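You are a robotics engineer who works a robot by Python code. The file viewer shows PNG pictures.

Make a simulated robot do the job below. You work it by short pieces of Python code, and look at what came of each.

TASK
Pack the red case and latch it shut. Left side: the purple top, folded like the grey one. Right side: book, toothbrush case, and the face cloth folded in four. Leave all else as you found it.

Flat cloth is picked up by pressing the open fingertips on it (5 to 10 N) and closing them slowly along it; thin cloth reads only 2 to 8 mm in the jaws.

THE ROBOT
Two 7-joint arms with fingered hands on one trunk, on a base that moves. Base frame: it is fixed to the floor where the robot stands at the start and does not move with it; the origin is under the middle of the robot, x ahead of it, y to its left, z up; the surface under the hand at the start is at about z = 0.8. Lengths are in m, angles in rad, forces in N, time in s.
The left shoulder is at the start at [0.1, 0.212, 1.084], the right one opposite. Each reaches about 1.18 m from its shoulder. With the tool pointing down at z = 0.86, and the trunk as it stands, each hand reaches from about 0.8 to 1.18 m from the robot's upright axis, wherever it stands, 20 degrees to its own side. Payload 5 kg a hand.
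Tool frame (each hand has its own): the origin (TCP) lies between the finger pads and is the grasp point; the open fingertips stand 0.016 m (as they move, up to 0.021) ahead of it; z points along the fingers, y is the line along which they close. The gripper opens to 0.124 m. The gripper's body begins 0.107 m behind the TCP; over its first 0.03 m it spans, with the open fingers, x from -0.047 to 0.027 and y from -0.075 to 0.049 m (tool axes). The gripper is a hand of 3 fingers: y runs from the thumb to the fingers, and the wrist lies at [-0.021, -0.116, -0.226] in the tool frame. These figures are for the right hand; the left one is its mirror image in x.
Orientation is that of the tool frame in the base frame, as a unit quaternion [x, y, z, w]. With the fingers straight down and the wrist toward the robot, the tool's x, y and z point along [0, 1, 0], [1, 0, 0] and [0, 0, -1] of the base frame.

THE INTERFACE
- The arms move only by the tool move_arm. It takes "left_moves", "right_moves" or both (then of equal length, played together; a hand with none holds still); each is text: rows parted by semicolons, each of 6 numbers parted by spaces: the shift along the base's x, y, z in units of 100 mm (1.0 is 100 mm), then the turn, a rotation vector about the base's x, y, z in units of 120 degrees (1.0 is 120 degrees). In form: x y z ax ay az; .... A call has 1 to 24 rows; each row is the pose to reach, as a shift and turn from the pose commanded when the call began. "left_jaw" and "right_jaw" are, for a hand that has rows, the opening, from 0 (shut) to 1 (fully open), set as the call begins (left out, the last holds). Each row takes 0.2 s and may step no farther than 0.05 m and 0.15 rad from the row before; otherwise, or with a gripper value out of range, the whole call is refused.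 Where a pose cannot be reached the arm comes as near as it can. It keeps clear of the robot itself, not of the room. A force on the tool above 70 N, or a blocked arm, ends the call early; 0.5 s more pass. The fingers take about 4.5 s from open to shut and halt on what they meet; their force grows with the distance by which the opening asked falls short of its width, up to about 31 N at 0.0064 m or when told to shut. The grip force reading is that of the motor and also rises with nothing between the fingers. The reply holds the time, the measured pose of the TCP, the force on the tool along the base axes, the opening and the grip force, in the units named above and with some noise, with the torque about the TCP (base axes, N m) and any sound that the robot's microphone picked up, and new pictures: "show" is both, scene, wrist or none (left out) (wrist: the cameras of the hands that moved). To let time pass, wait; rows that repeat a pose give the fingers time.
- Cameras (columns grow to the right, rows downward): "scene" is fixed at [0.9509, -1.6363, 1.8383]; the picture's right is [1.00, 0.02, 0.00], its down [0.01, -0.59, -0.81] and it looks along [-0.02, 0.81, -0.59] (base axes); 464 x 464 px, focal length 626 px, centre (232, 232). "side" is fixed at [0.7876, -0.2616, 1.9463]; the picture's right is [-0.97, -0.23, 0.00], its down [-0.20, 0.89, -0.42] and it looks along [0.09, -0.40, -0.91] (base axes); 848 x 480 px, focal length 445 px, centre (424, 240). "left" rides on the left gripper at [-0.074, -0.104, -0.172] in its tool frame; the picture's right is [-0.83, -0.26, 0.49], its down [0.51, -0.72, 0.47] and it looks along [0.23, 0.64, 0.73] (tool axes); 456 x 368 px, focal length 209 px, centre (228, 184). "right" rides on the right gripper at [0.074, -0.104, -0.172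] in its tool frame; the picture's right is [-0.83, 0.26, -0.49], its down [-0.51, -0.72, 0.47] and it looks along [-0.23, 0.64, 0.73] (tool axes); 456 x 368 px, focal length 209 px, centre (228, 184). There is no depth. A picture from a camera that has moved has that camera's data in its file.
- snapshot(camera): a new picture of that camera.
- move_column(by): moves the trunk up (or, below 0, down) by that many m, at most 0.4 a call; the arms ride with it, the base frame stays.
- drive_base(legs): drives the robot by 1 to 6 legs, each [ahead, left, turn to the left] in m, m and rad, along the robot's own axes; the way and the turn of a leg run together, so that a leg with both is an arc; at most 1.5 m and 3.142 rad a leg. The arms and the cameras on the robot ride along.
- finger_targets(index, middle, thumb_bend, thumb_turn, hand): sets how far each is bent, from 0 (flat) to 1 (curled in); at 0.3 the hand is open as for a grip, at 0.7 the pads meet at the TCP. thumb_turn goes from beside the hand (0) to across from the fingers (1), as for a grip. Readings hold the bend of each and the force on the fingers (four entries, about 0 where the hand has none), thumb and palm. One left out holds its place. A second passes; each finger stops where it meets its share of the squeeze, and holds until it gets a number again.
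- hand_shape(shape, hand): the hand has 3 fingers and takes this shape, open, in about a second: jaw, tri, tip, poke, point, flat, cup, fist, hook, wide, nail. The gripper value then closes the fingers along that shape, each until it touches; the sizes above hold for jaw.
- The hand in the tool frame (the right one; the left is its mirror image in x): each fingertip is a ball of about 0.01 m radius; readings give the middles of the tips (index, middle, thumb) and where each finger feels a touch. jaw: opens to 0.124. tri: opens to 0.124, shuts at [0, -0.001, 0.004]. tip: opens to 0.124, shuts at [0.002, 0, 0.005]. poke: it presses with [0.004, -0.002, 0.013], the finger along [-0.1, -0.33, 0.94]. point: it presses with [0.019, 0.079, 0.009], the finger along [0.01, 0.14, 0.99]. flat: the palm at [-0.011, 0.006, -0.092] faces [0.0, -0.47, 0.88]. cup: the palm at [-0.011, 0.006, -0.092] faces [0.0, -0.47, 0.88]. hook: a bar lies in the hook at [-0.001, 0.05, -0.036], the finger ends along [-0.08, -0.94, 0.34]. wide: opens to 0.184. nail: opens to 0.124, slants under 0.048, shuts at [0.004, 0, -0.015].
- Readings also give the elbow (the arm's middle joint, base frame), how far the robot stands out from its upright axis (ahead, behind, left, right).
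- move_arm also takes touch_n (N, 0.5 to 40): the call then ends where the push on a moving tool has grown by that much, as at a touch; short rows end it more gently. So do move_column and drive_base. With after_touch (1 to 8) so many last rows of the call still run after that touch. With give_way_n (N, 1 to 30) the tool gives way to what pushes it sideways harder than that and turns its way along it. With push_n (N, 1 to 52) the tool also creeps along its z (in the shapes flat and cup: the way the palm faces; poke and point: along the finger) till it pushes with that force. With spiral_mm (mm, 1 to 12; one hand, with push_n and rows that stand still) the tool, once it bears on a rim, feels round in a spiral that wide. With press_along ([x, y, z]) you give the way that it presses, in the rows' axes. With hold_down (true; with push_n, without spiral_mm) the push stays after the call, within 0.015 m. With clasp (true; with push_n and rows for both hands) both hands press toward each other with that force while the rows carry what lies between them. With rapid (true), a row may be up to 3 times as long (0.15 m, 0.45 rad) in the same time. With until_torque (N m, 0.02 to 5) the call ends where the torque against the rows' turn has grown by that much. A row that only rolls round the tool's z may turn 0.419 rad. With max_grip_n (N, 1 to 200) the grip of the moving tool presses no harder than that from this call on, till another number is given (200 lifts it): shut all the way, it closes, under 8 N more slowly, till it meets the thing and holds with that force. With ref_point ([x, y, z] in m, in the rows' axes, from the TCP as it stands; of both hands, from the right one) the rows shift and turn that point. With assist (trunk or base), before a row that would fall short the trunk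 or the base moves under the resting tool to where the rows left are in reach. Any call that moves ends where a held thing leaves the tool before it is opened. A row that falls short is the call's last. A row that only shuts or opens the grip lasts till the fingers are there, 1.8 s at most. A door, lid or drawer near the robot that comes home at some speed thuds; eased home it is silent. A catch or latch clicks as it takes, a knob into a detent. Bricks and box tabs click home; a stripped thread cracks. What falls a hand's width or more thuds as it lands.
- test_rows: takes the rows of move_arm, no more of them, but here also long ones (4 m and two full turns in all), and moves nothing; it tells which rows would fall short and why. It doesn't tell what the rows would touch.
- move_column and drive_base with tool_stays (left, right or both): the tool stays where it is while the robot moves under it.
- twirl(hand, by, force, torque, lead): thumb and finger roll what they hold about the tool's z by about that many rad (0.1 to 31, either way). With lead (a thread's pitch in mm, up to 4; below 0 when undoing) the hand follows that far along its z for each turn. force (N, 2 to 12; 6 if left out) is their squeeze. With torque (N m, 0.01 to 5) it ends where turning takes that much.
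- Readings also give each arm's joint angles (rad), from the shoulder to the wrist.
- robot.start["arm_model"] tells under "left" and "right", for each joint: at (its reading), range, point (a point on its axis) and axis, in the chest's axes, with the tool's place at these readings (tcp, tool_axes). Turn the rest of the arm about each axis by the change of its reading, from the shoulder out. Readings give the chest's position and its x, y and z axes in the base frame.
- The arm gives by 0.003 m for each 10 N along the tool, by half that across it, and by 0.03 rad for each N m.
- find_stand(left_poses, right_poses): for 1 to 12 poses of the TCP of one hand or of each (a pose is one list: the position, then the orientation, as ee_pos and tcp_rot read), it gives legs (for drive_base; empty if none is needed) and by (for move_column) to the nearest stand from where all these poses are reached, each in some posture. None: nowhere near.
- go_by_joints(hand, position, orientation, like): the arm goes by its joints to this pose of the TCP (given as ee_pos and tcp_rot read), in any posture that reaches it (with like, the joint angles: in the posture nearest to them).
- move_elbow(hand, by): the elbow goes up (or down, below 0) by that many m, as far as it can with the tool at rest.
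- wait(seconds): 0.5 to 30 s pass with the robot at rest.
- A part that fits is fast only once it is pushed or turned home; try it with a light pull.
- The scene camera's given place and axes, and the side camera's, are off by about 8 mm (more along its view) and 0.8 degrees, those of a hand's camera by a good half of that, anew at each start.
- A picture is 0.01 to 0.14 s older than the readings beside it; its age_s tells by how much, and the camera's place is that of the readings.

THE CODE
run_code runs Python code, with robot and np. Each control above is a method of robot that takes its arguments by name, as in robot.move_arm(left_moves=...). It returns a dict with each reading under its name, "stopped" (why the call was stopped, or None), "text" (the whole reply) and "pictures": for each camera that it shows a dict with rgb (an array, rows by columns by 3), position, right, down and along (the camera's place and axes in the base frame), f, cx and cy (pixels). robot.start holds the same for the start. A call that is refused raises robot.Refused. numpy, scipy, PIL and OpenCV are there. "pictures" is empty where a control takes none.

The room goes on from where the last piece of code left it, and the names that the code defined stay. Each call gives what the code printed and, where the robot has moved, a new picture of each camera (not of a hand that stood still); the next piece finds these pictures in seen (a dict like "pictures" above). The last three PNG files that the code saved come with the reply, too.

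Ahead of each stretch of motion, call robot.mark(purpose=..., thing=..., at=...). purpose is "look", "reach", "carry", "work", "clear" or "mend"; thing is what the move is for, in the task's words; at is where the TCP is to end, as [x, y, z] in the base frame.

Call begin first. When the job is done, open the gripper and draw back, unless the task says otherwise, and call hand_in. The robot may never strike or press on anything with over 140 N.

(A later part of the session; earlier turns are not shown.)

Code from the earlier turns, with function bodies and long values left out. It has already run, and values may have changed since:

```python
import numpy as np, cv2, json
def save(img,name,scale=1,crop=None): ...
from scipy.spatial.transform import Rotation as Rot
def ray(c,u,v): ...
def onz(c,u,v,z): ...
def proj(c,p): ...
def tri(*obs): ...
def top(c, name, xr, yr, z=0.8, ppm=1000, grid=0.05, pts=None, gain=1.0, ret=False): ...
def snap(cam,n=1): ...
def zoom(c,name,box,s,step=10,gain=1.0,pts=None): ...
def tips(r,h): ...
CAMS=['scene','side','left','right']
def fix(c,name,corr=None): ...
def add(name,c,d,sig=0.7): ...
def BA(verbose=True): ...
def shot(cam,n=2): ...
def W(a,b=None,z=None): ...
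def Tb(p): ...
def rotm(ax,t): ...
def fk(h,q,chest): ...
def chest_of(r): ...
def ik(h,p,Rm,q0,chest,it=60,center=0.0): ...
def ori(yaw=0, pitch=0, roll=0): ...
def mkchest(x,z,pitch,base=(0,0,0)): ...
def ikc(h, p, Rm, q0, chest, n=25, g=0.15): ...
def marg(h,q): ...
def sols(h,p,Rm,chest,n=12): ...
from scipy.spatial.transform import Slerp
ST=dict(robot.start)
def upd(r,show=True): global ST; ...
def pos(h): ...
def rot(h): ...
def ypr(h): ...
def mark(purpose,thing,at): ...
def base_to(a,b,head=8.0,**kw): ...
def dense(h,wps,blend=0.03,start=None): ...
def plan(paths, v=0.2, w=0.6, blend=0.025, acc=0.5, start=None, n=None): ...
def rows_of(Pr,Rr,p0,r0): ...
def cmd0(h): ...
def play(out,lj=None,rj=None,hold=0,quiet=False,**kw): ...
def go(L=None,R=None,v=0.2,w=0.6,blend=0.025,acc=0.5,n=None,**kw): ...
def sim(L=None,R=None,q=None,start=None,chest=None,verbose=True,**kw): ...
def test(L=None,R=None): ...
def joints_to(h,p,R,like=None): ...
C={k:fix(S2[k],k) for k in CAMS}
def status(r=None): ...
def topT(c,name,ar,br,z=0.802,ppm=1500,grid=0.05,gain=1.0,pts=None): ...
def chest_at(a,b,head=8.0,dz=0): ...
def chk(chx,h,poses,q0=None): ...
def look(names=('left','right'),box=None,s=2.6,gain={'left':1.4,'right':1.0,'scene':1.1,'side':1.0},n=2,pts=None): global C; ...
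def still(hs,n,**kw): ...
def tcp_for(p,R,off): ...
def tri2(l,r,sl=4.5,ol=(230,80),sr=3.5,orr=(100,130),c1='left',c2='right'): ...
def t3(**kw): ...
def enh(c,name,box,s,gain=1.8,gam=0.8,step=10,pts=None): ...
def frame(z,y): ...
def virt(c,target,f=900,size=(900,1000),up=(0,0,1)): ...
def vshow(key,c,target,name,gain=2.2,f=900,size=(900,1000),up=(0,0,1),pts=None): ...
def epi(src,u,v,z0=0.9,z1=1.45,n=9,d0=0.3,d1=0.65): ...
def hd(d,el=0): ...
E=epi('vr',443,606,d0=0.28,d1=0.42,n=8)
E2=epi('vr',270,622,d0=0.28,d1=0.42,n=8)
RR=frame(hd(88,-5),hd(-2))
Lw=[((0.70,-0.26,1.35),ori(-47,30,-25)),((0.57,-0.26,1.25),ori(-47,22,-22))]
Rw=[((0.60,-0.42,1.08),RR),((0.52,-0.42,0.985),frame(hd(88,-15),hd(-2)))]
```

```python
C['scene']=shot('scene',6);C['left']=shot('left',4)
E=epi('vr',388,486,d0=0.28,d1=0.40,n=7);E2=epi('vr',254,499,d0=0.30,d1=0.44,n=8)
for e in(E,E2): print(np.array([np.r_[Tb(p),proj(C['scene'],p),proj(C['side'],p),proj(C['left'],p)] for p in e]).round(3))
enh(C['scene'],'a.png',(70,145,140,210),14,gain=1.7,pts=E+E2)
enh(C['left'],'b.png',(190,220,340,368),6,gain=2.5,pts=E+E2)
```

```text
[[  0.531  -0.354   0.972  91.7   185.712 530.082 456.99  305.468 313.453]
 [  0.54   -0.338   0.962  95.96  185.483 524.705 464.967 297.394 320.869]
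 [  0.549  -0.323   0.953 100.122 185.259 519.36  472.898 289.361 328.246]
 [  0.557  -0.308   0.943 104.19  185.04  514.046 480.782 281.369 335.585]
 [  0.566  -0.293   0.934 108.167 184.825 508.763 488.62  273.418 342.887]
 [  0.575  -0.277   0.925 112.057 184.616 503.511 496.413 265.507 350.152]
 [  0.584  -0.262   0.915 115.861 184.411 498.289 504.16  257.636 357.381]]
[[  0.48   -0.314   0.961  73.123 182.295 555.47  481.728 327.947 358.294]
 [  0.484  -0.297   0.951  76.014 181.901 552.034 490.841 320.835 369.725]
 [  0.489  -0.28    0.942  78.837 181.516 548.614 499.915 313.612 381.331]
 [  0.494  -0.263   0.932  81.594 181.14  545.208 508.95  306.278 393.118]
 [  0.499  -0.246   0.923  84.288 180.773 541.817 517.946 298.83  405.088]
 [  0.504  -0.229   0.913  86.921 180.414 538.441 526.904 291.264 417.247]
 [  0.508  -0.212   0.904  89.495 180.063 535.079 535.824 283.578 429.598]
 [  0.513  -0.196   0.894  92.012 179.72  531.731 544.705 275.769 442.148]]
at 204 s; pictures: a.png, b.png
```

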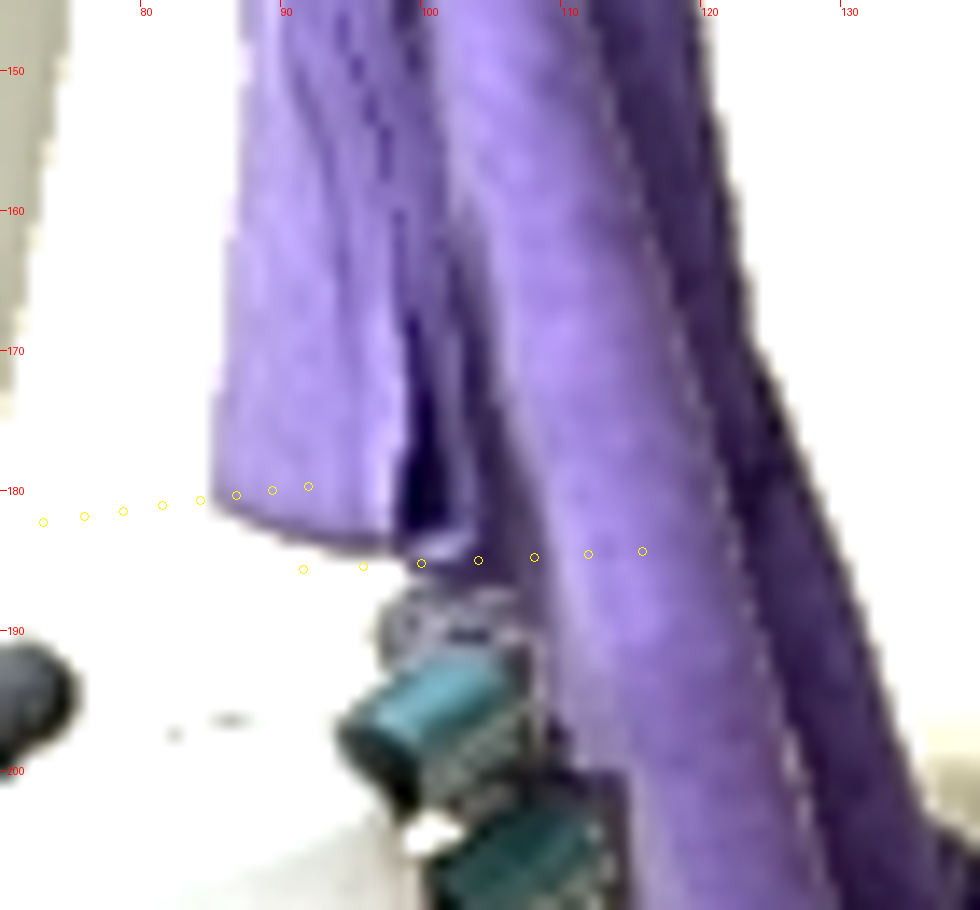

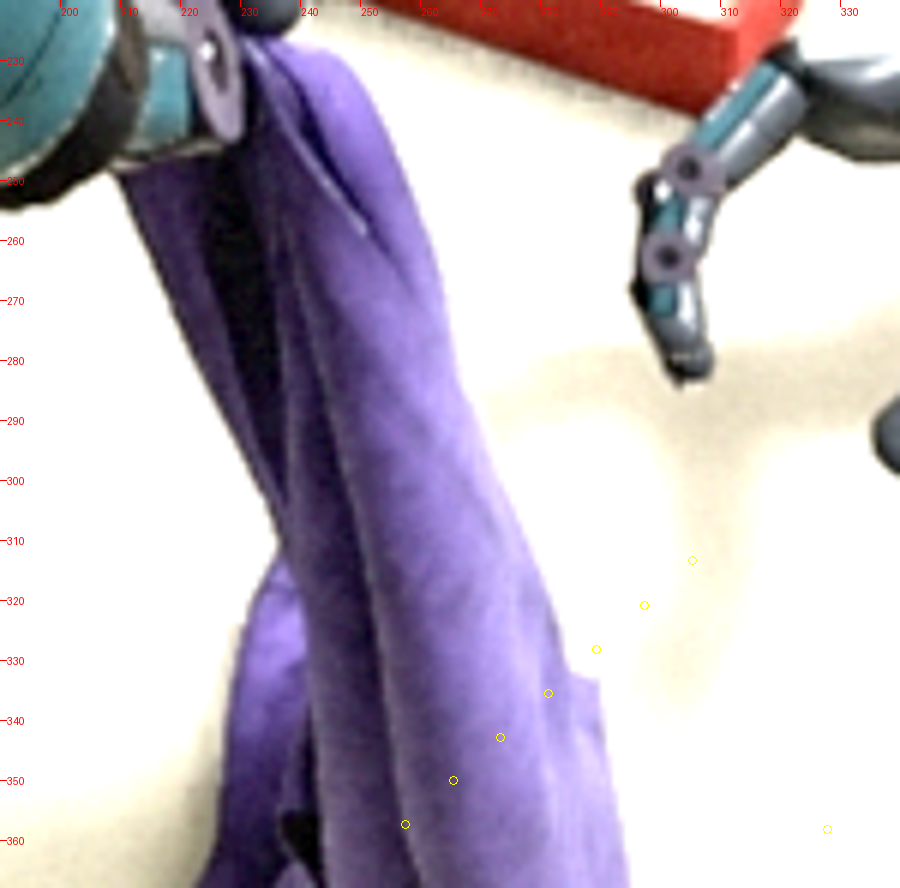

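```python
mark('reach','purple top',(0.52,-0.29,0.968))
RR=frame(hd(116,-14),hd(26));off=(-0.004,0.040,0.005);zf=0.966
Rw=[(tcp_for((0.562,-0.365,zf+0.004),RR,off),RR),(tcp_for((0.560,-0.333,zf),RR,off),RR),(tcp_for((0.586,-0.314,zf),RR,off),RR),(tcp_for((0.556,-0.268,zf),RR,off),RR)]
sim(R=Rw);test(R=Rw)
go(R=Rw[:1],v=0.12,rj=0.49,quiet=True)
go(R=Rw[1:],v=0.05,blend=0.005)
for k in CAMS: C[k]=shot(k,4)
vshow('vr',C['right'],(0.55,-0.29,0.99),'a.png',gain=1.6,f=700,size=(800,800))
enh(C['scene'],'b.png',(55,135,145,215),11,gain=1.7)
enh(C['left'],'c.png',(190,220,380,368),5.5,gain=2.5)
```

```text
right rows 10 min margin 0.36 max err 0.000 q end [ 1.02  0.58 -0.76  1.85  1.7  -0.7   0.55] elbow end [ 0.2  -0.84  0.91] elbow zmin 0.91
every row is in reach
right fingertips at the last pose, as now bent (base frame): [[0.581, -0.189, 0.978], [0.584, -0.194, 0.956], [0.525, -0.23, 0.971]]
t 210.1 stopped: None
  L [ 0.5703 -0.2599  1.2498] ypr [-47.   22.1 -22.3] w 0.0 g 29.8 F [ 0.4  0.  -0.9] ff [0.0, 0.0, 0.0, 0.1, 0.0, 0.0] q [ 1.62  0.96 -0.71  1.96  1.71 -1.07  0.29]
  R [ 0.5222 -0.289   0.9712] ypr [26.9  1.1 76.2] w 0.0597 g 0.0 F [ 1.8 -0.9  0.3] ff [0.0, 0.0, 0.0, 0.0, 0.0, 0.0] q [ 1.99  0.71 -2.07  1.85  0.9   0.33  1.85]
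at 210 s; pictures: scene, right, side, a.png, b.png, c.png
```

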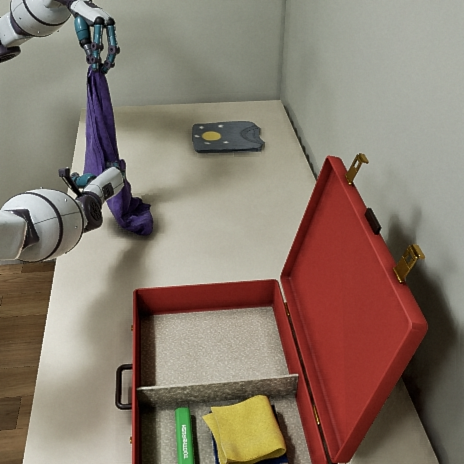

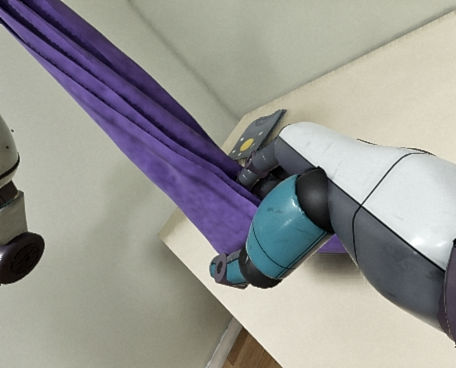

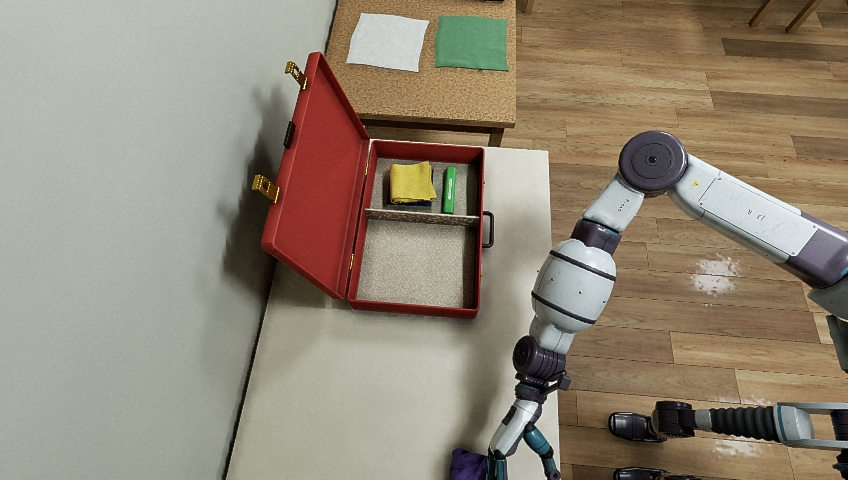

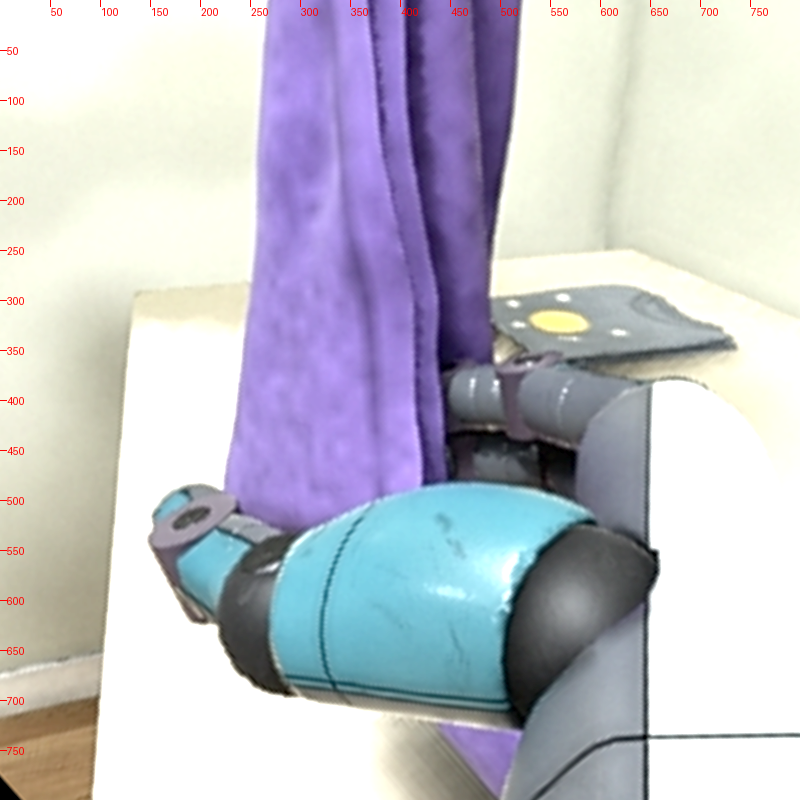

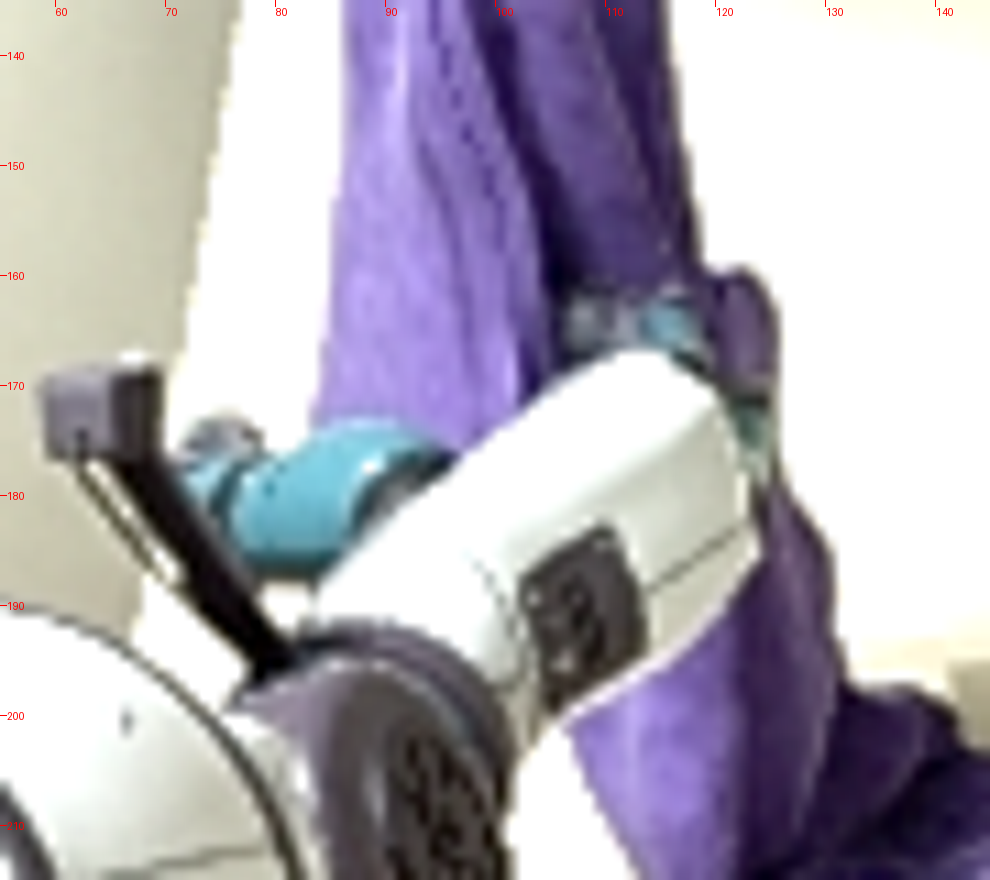

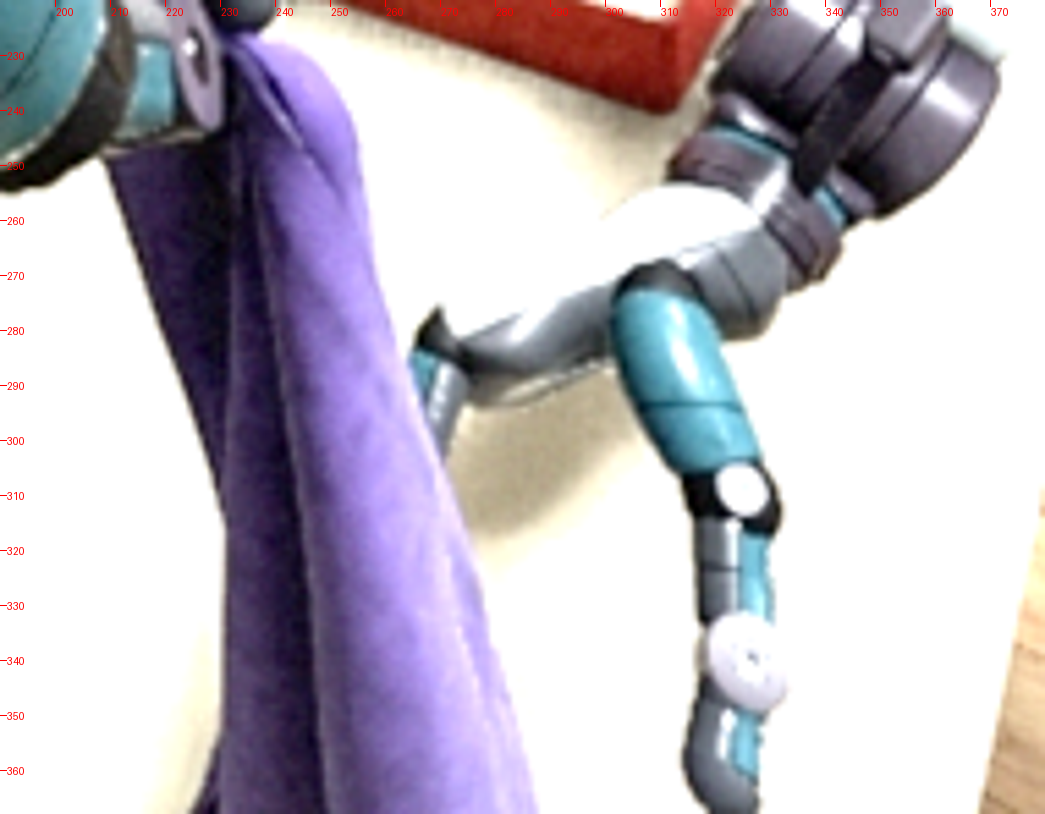

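```python
status()
```

```text
L [ 0.5703 -0.2599  1.2498] ypr [-47.   22.1 -22.3] w 0.0 g 29.8 F [ 0.4  0.  -0.9] ff [0.0, 0.0, 0.0, 0.1, 0.0, 0.0] q [ 1.62  0.96 -0.71  1.96  1.71 -1.07  0.29]
  R [ 0.5222 -0.289   0.9712] ypr [26.9  1.1 76.2] w 0.0597 g 0.0 F [ 1.8 -0.9  0.3] ff [0.0, 0.0, 0.0, 0.0, 0.0, 0.0] q [ 1.99  0.71 -2.07  1.85  0.9   0.33  1.85]
at 210 s; pictures: none, as the robot has not moved
```

```python
look(('right','left','scene'),s=[2.4,2.4,2.2],gain={'left':2.0,'right':1.3,'scene':1.1,'side':1.0})
print([Tb(t).round(3) for t in tips(ST,'right')])
```

```text
[array([ 0.555, -0.265,  0.978]), array([ 0.558, -0.27 ,  0.955]), array([ 0.483, -0.304,  0.97 ])]
at 210 s; pictures: a.png, b.png, c.png
```

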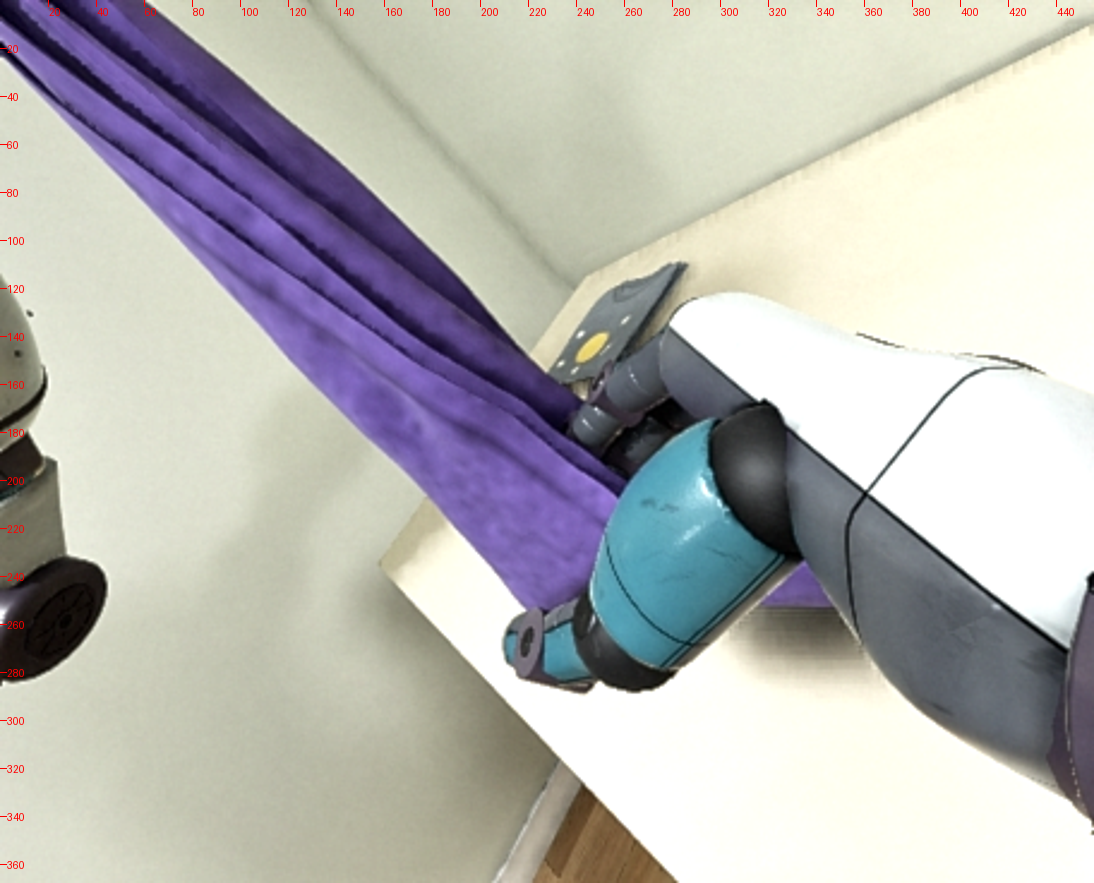

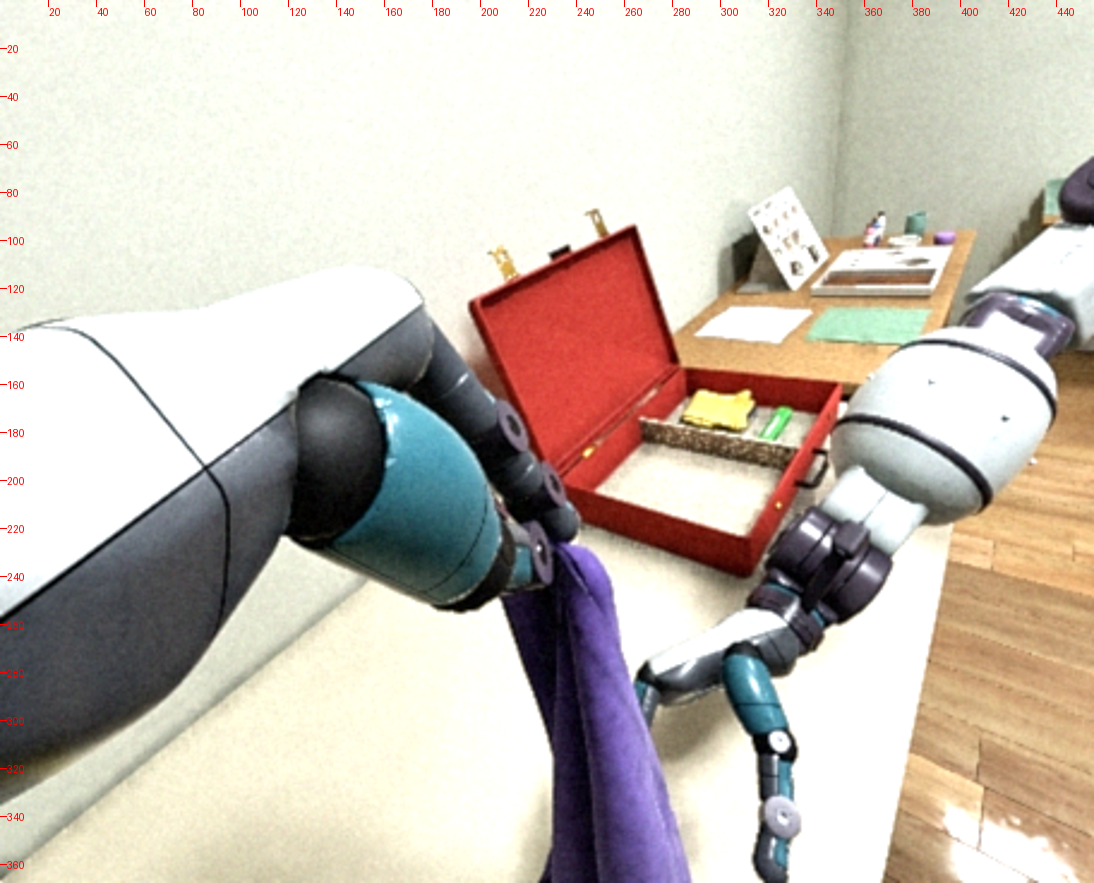

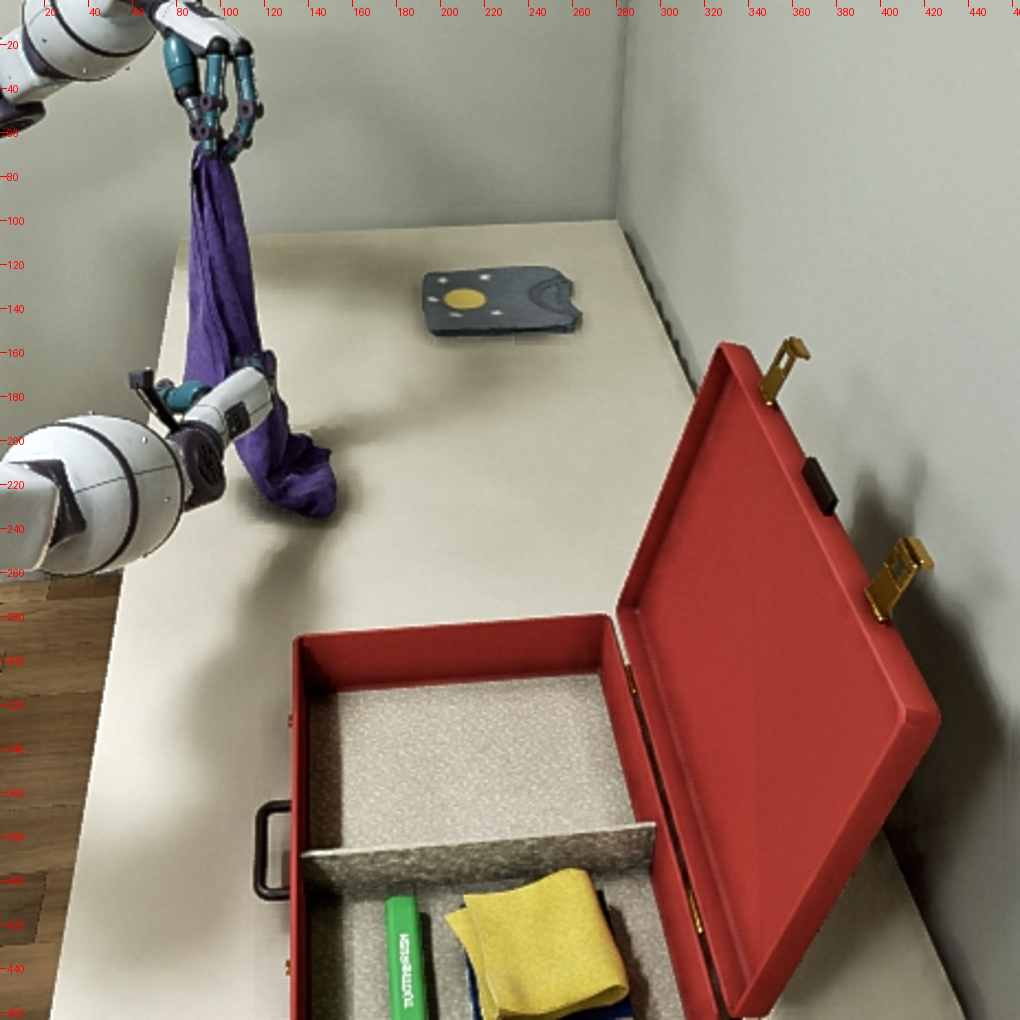

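```python
mark('reach','purple top (second hem corner)',pos('right'))
r=still(('right',),6,right_jaw=0,max_grip_n=30)
look(('right','left','scene'),s=[2.4,2.4,2.2],gain={'left':2.0,'right':1.3,'scene':1.1,'side':1.0})
print([Tb(t).round(3) for t in tips(ST,'right')])
```

```text
t 214.2 stopped: None
  > left_mean force: [0.42, 0.09, -0.87]
  > right_mean force: [1.7, -0.69, 0.21]
  L [ 0.5703 -0.2599  1.2498] ypr [-47.   22.1 -22.3] w 0.0 g 29.8 F [ 0.5  0.  -0.9] ff [0.0, 0.0, 0.1, 0.1, 0.0, 0.0] q [ 1.62  0.96 -0.71  1.96  1.71 -1.07  0.29]
  R [ 0.522  -0.2891  0.9713] ypr [27.5  1.6 76.1] w 0.0 g 30.2 F [ 1.6 -0.8  0.3] ff [0.1, 0.1, 0.0, 0.1, 0.1, 0.0] q [ 1.99  0.71 -2.07  1.85  0.9   0.34  1.85]
[array([ 0.522, -0.28 ,  0.98 ]), array([ 0.522, -0.291,  0.954]), array([ 0.51 , -0.291,  0.97 ])]
at 214 s; pictures: scene, right, side, a.png, b.png, c.png
```

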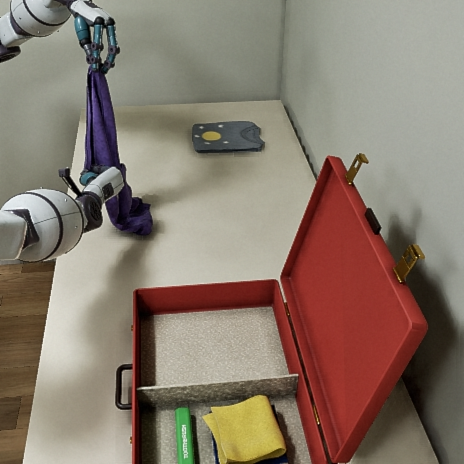

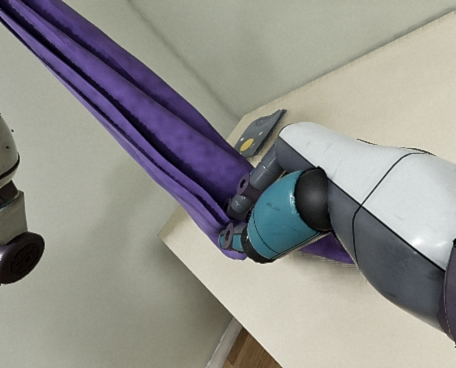

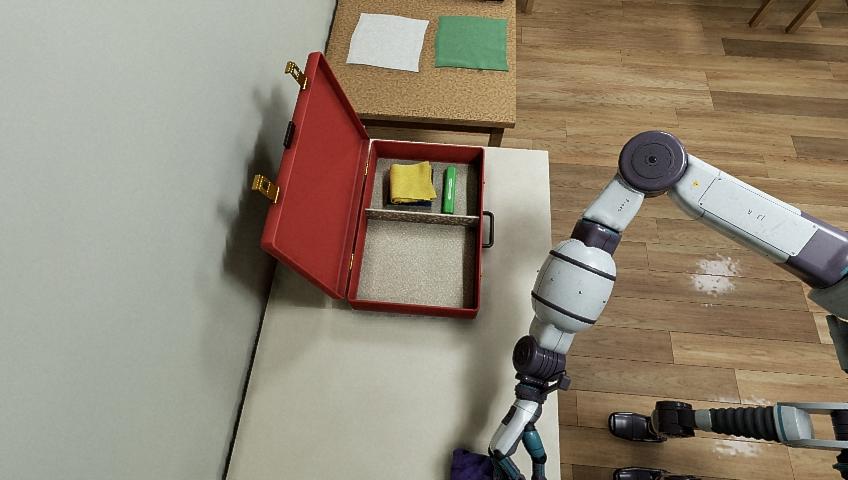

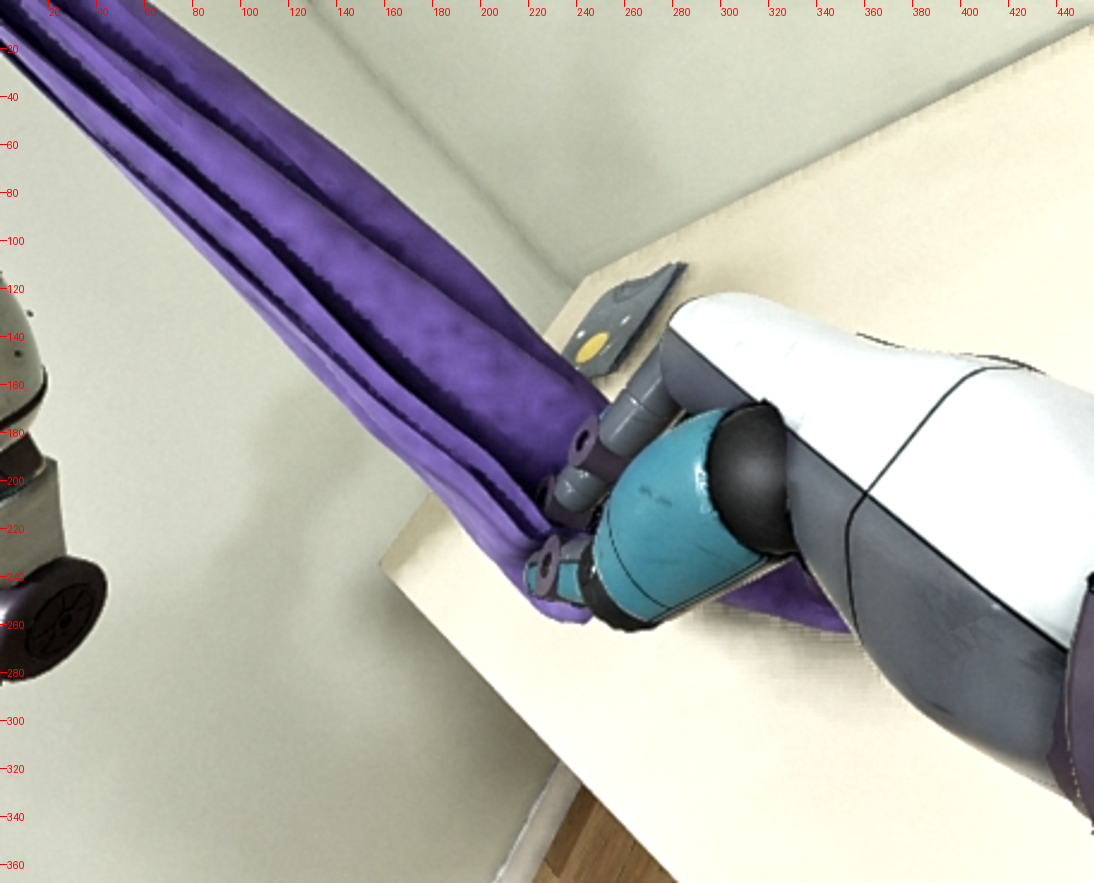

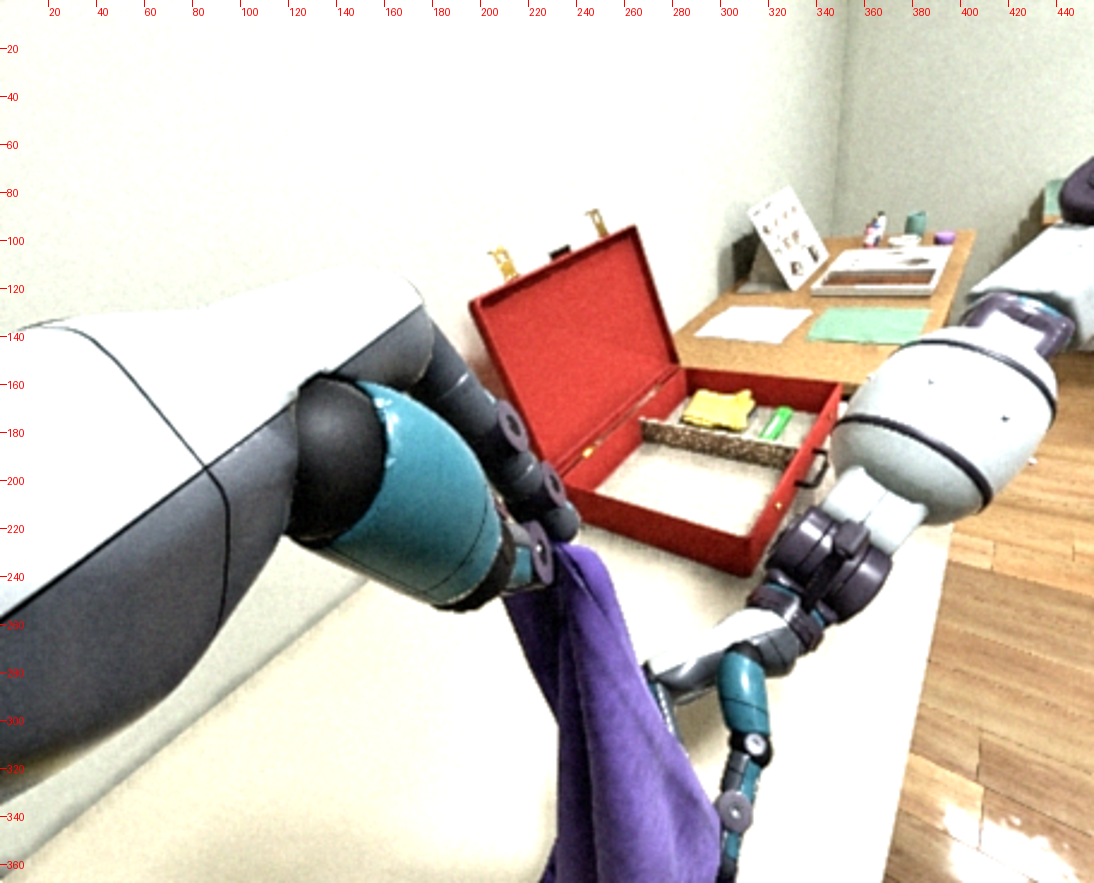

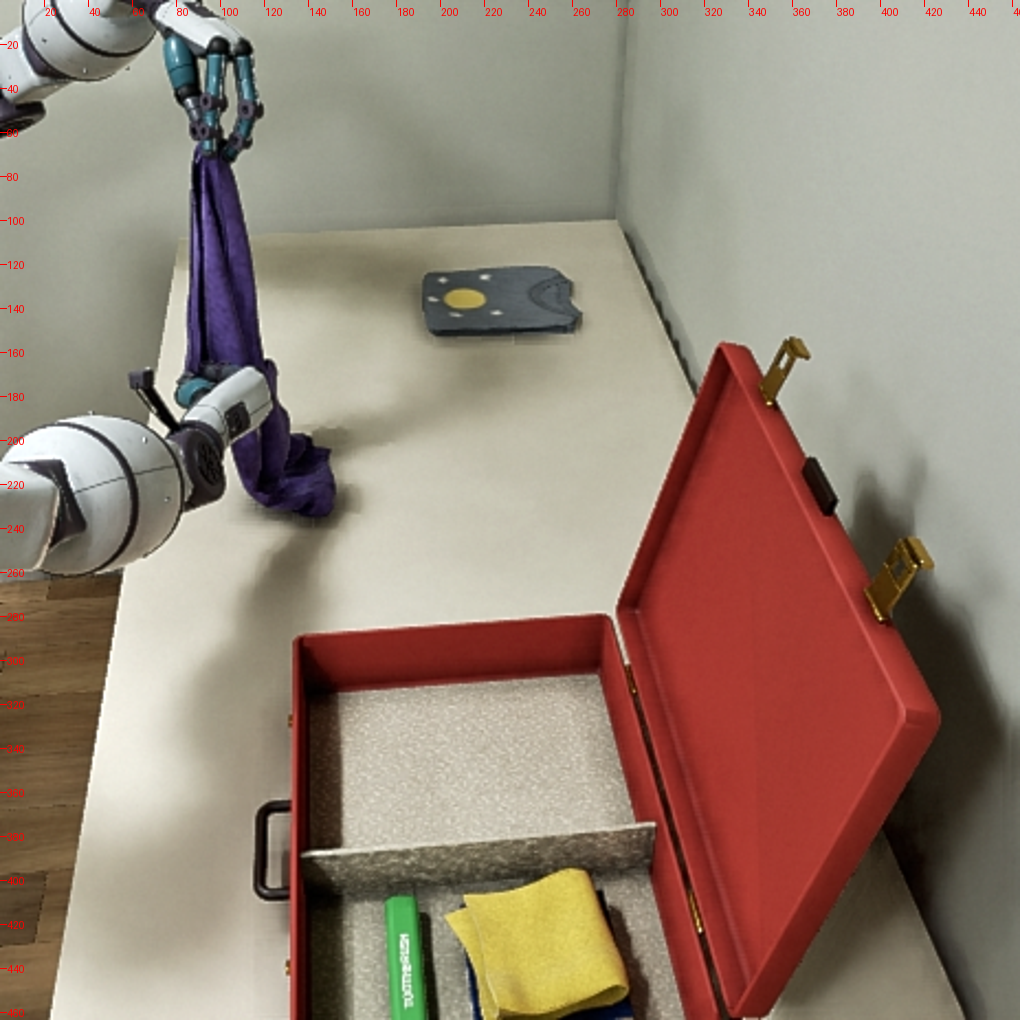

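```python
pl,pr=pos('left'),pos('right');print(np.linalg.norm(pl-pr))
def spread_path(pl,pr,ql,qr,Rl0,Rr0,Rl1,Rr1,N=8,dmid=None,lift_first=0.0):
    m0,m1=(pl+pr)/2,(ql+qr)/2;d0,d1=pl-pr,ql-qr;l0,l1=np.linalg.norm(d0),np.linalg.norm(d1)
    ax=np.cross(d0/l0,d1/l1);an=np.arctan2(np.linalg.norm(ax),d0@d1/l0/l1);ax/=np.linalg.norm(ax)
    SL=Slerp([0,1],Rot.concatenate([Rl0,Rl1]));SR=Slerp([0,1],Rot.concatenate([Rr0,Rr1]))
    L=[];R=[]
    for t in np.linspace(0,1,N+1)[1:]:
        d=Rot.from_rotvec(ax*an*t).apply(d0/l0)*(l0+(l1-l0)*t-(dmid or 0)*np.sin(np.pi*t))
        m=m0+(m1-m0)*t
        L.append((m+d/2,SL(t)));R.append((m-d/2,SR(t)))
    return L,R
L,R=spread_path(pl,pr,np.array([0.80,-0.155,1.37]),np.array([0.80,-0.425,1.37]),rot('left'),rot('right'),ori(-8,25,-5),ori(8,25,5),dmid=0.015)
for l,r_ in zip(L,R): print(l[0].round(3),r_[0].round(3))
q=sim(L,R)
test(L,R)
```

```text
0.2841466170835048
[ 0.601 -0.237  1.274] [ 0.555 -0.315  1.012]
[ 0.63  -0.217  1.294] [ 0.589 -0.339  1.057]
[ 0.659 -0.2    1.312] [ 0.623 -0.361  1.104]
[ 0.688 -0.185  1.327] [ 0.658 -0.38   1.154]
[ 0.716 -0.173  1.34 ] [ 0.693 -0.396  1.205]
[ 0.745 -0.163  1.352] [ 0.728 -0.409  1.259]
[ 0.772 -0.157  1.361] [ 0.764 -0.419  1.314]
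[ 0.8   -0.155  1.37 ] [ 0.8   -0.425  1.37 ]
left rows 15 min margin 0.56 max err 0.000 q end [ 2.06  0.78 -1.01  1.54  1.04 -1.2   0.61] elbow end [0.32 0.14 1.28] elbow zmin 1.16
right rows 15 min margin 0.07 max err 0.000 q end [ 2.84  0.46 -2.2   1.54  1.35 -0.69  1.24] elbow end [ 0.28 -0.79  1.56] elbow zmin 1.22
every row is in reach
left fingertips at the last pose, as now bent (base frame): [[0.818, -0.052, 1.367], [0.82, -0.024, 1.366], [0.807, -0.037, 1.362]]
right fingertips at the last pose, as now bent (base frame): [[0.854, -0.298, 1.369], [0.856, -0.326, 1.366], [0.842, -0.312, 1.362]]
at 214 s; pictures: scene, side
```

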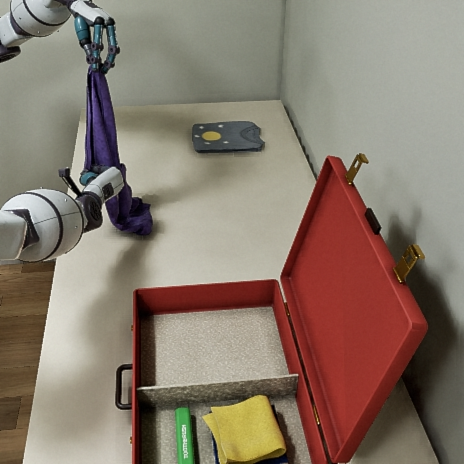

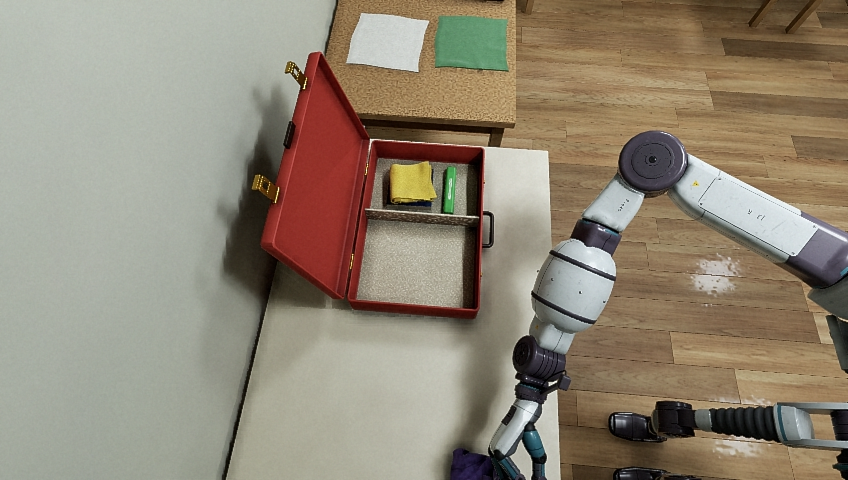

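```python
L,R=spread_path(pl,pr,np.array([0.85,-0.155,1.37]),np.array([0.85,-0.425,1.37]),rot('left'),rot('right'),ori(-8,35,-5),ori(8,35,5),dmid=0.015)
q=sim(L,R)
mark('carry','purple top (spread by its hem)',R[-1][0])
r=go(L,R,v=0.16,w=0.5,blend=0.01)
look(('right','left','scene'),s=[2.4,2.4,2.2],gain={'left':2.0,'right':1.3,'scene':1.1,'side':1.0})
```

```text
left rows 16 min margin 0.56 max err 0.000 q end [ 1.93  0.72 -0.87  1.5   0.84 -1.06  0.59] elbow end [0.33 0.12 1.23] elbow zmin 1.16
right rows 16 min margin 0.46 max err 0.000 q end [ 2.46  0.56 -1.7   1.5   0.88 -0.89  1.22] elbow end [ 0.35 -0.82  1.42] elbow zmin 1.22
t 218.6 stopped: None
  L [ 0.8501 -0.1552  1.3705] ypr [-8.  35.3 -4.9] w 0.0 g 29.6 F [ 0.5 -0.1  0.3] ff [0.1, 0.0, 0.1, 0.0, 0.1, 0.1] q [ 1.92  0.72 -0.88  1.51  0.83 -1.06  0.6 ]
  R [ 0.8502 -0.4255  1.3709] ypr [ 8.1 35.2  5.2] w 0.0 g 29.9 F [ 1.2 -0.1 -1. ] ff [0.0, 0.1, 0.0, 0.0, 0.0, 0.0] q [ 2.65  0.51 -2.    1.5   0.95 -0.73  1.38]
at 220 s; pictures: scene, right, left, side, a.png, b.png, c.png
```

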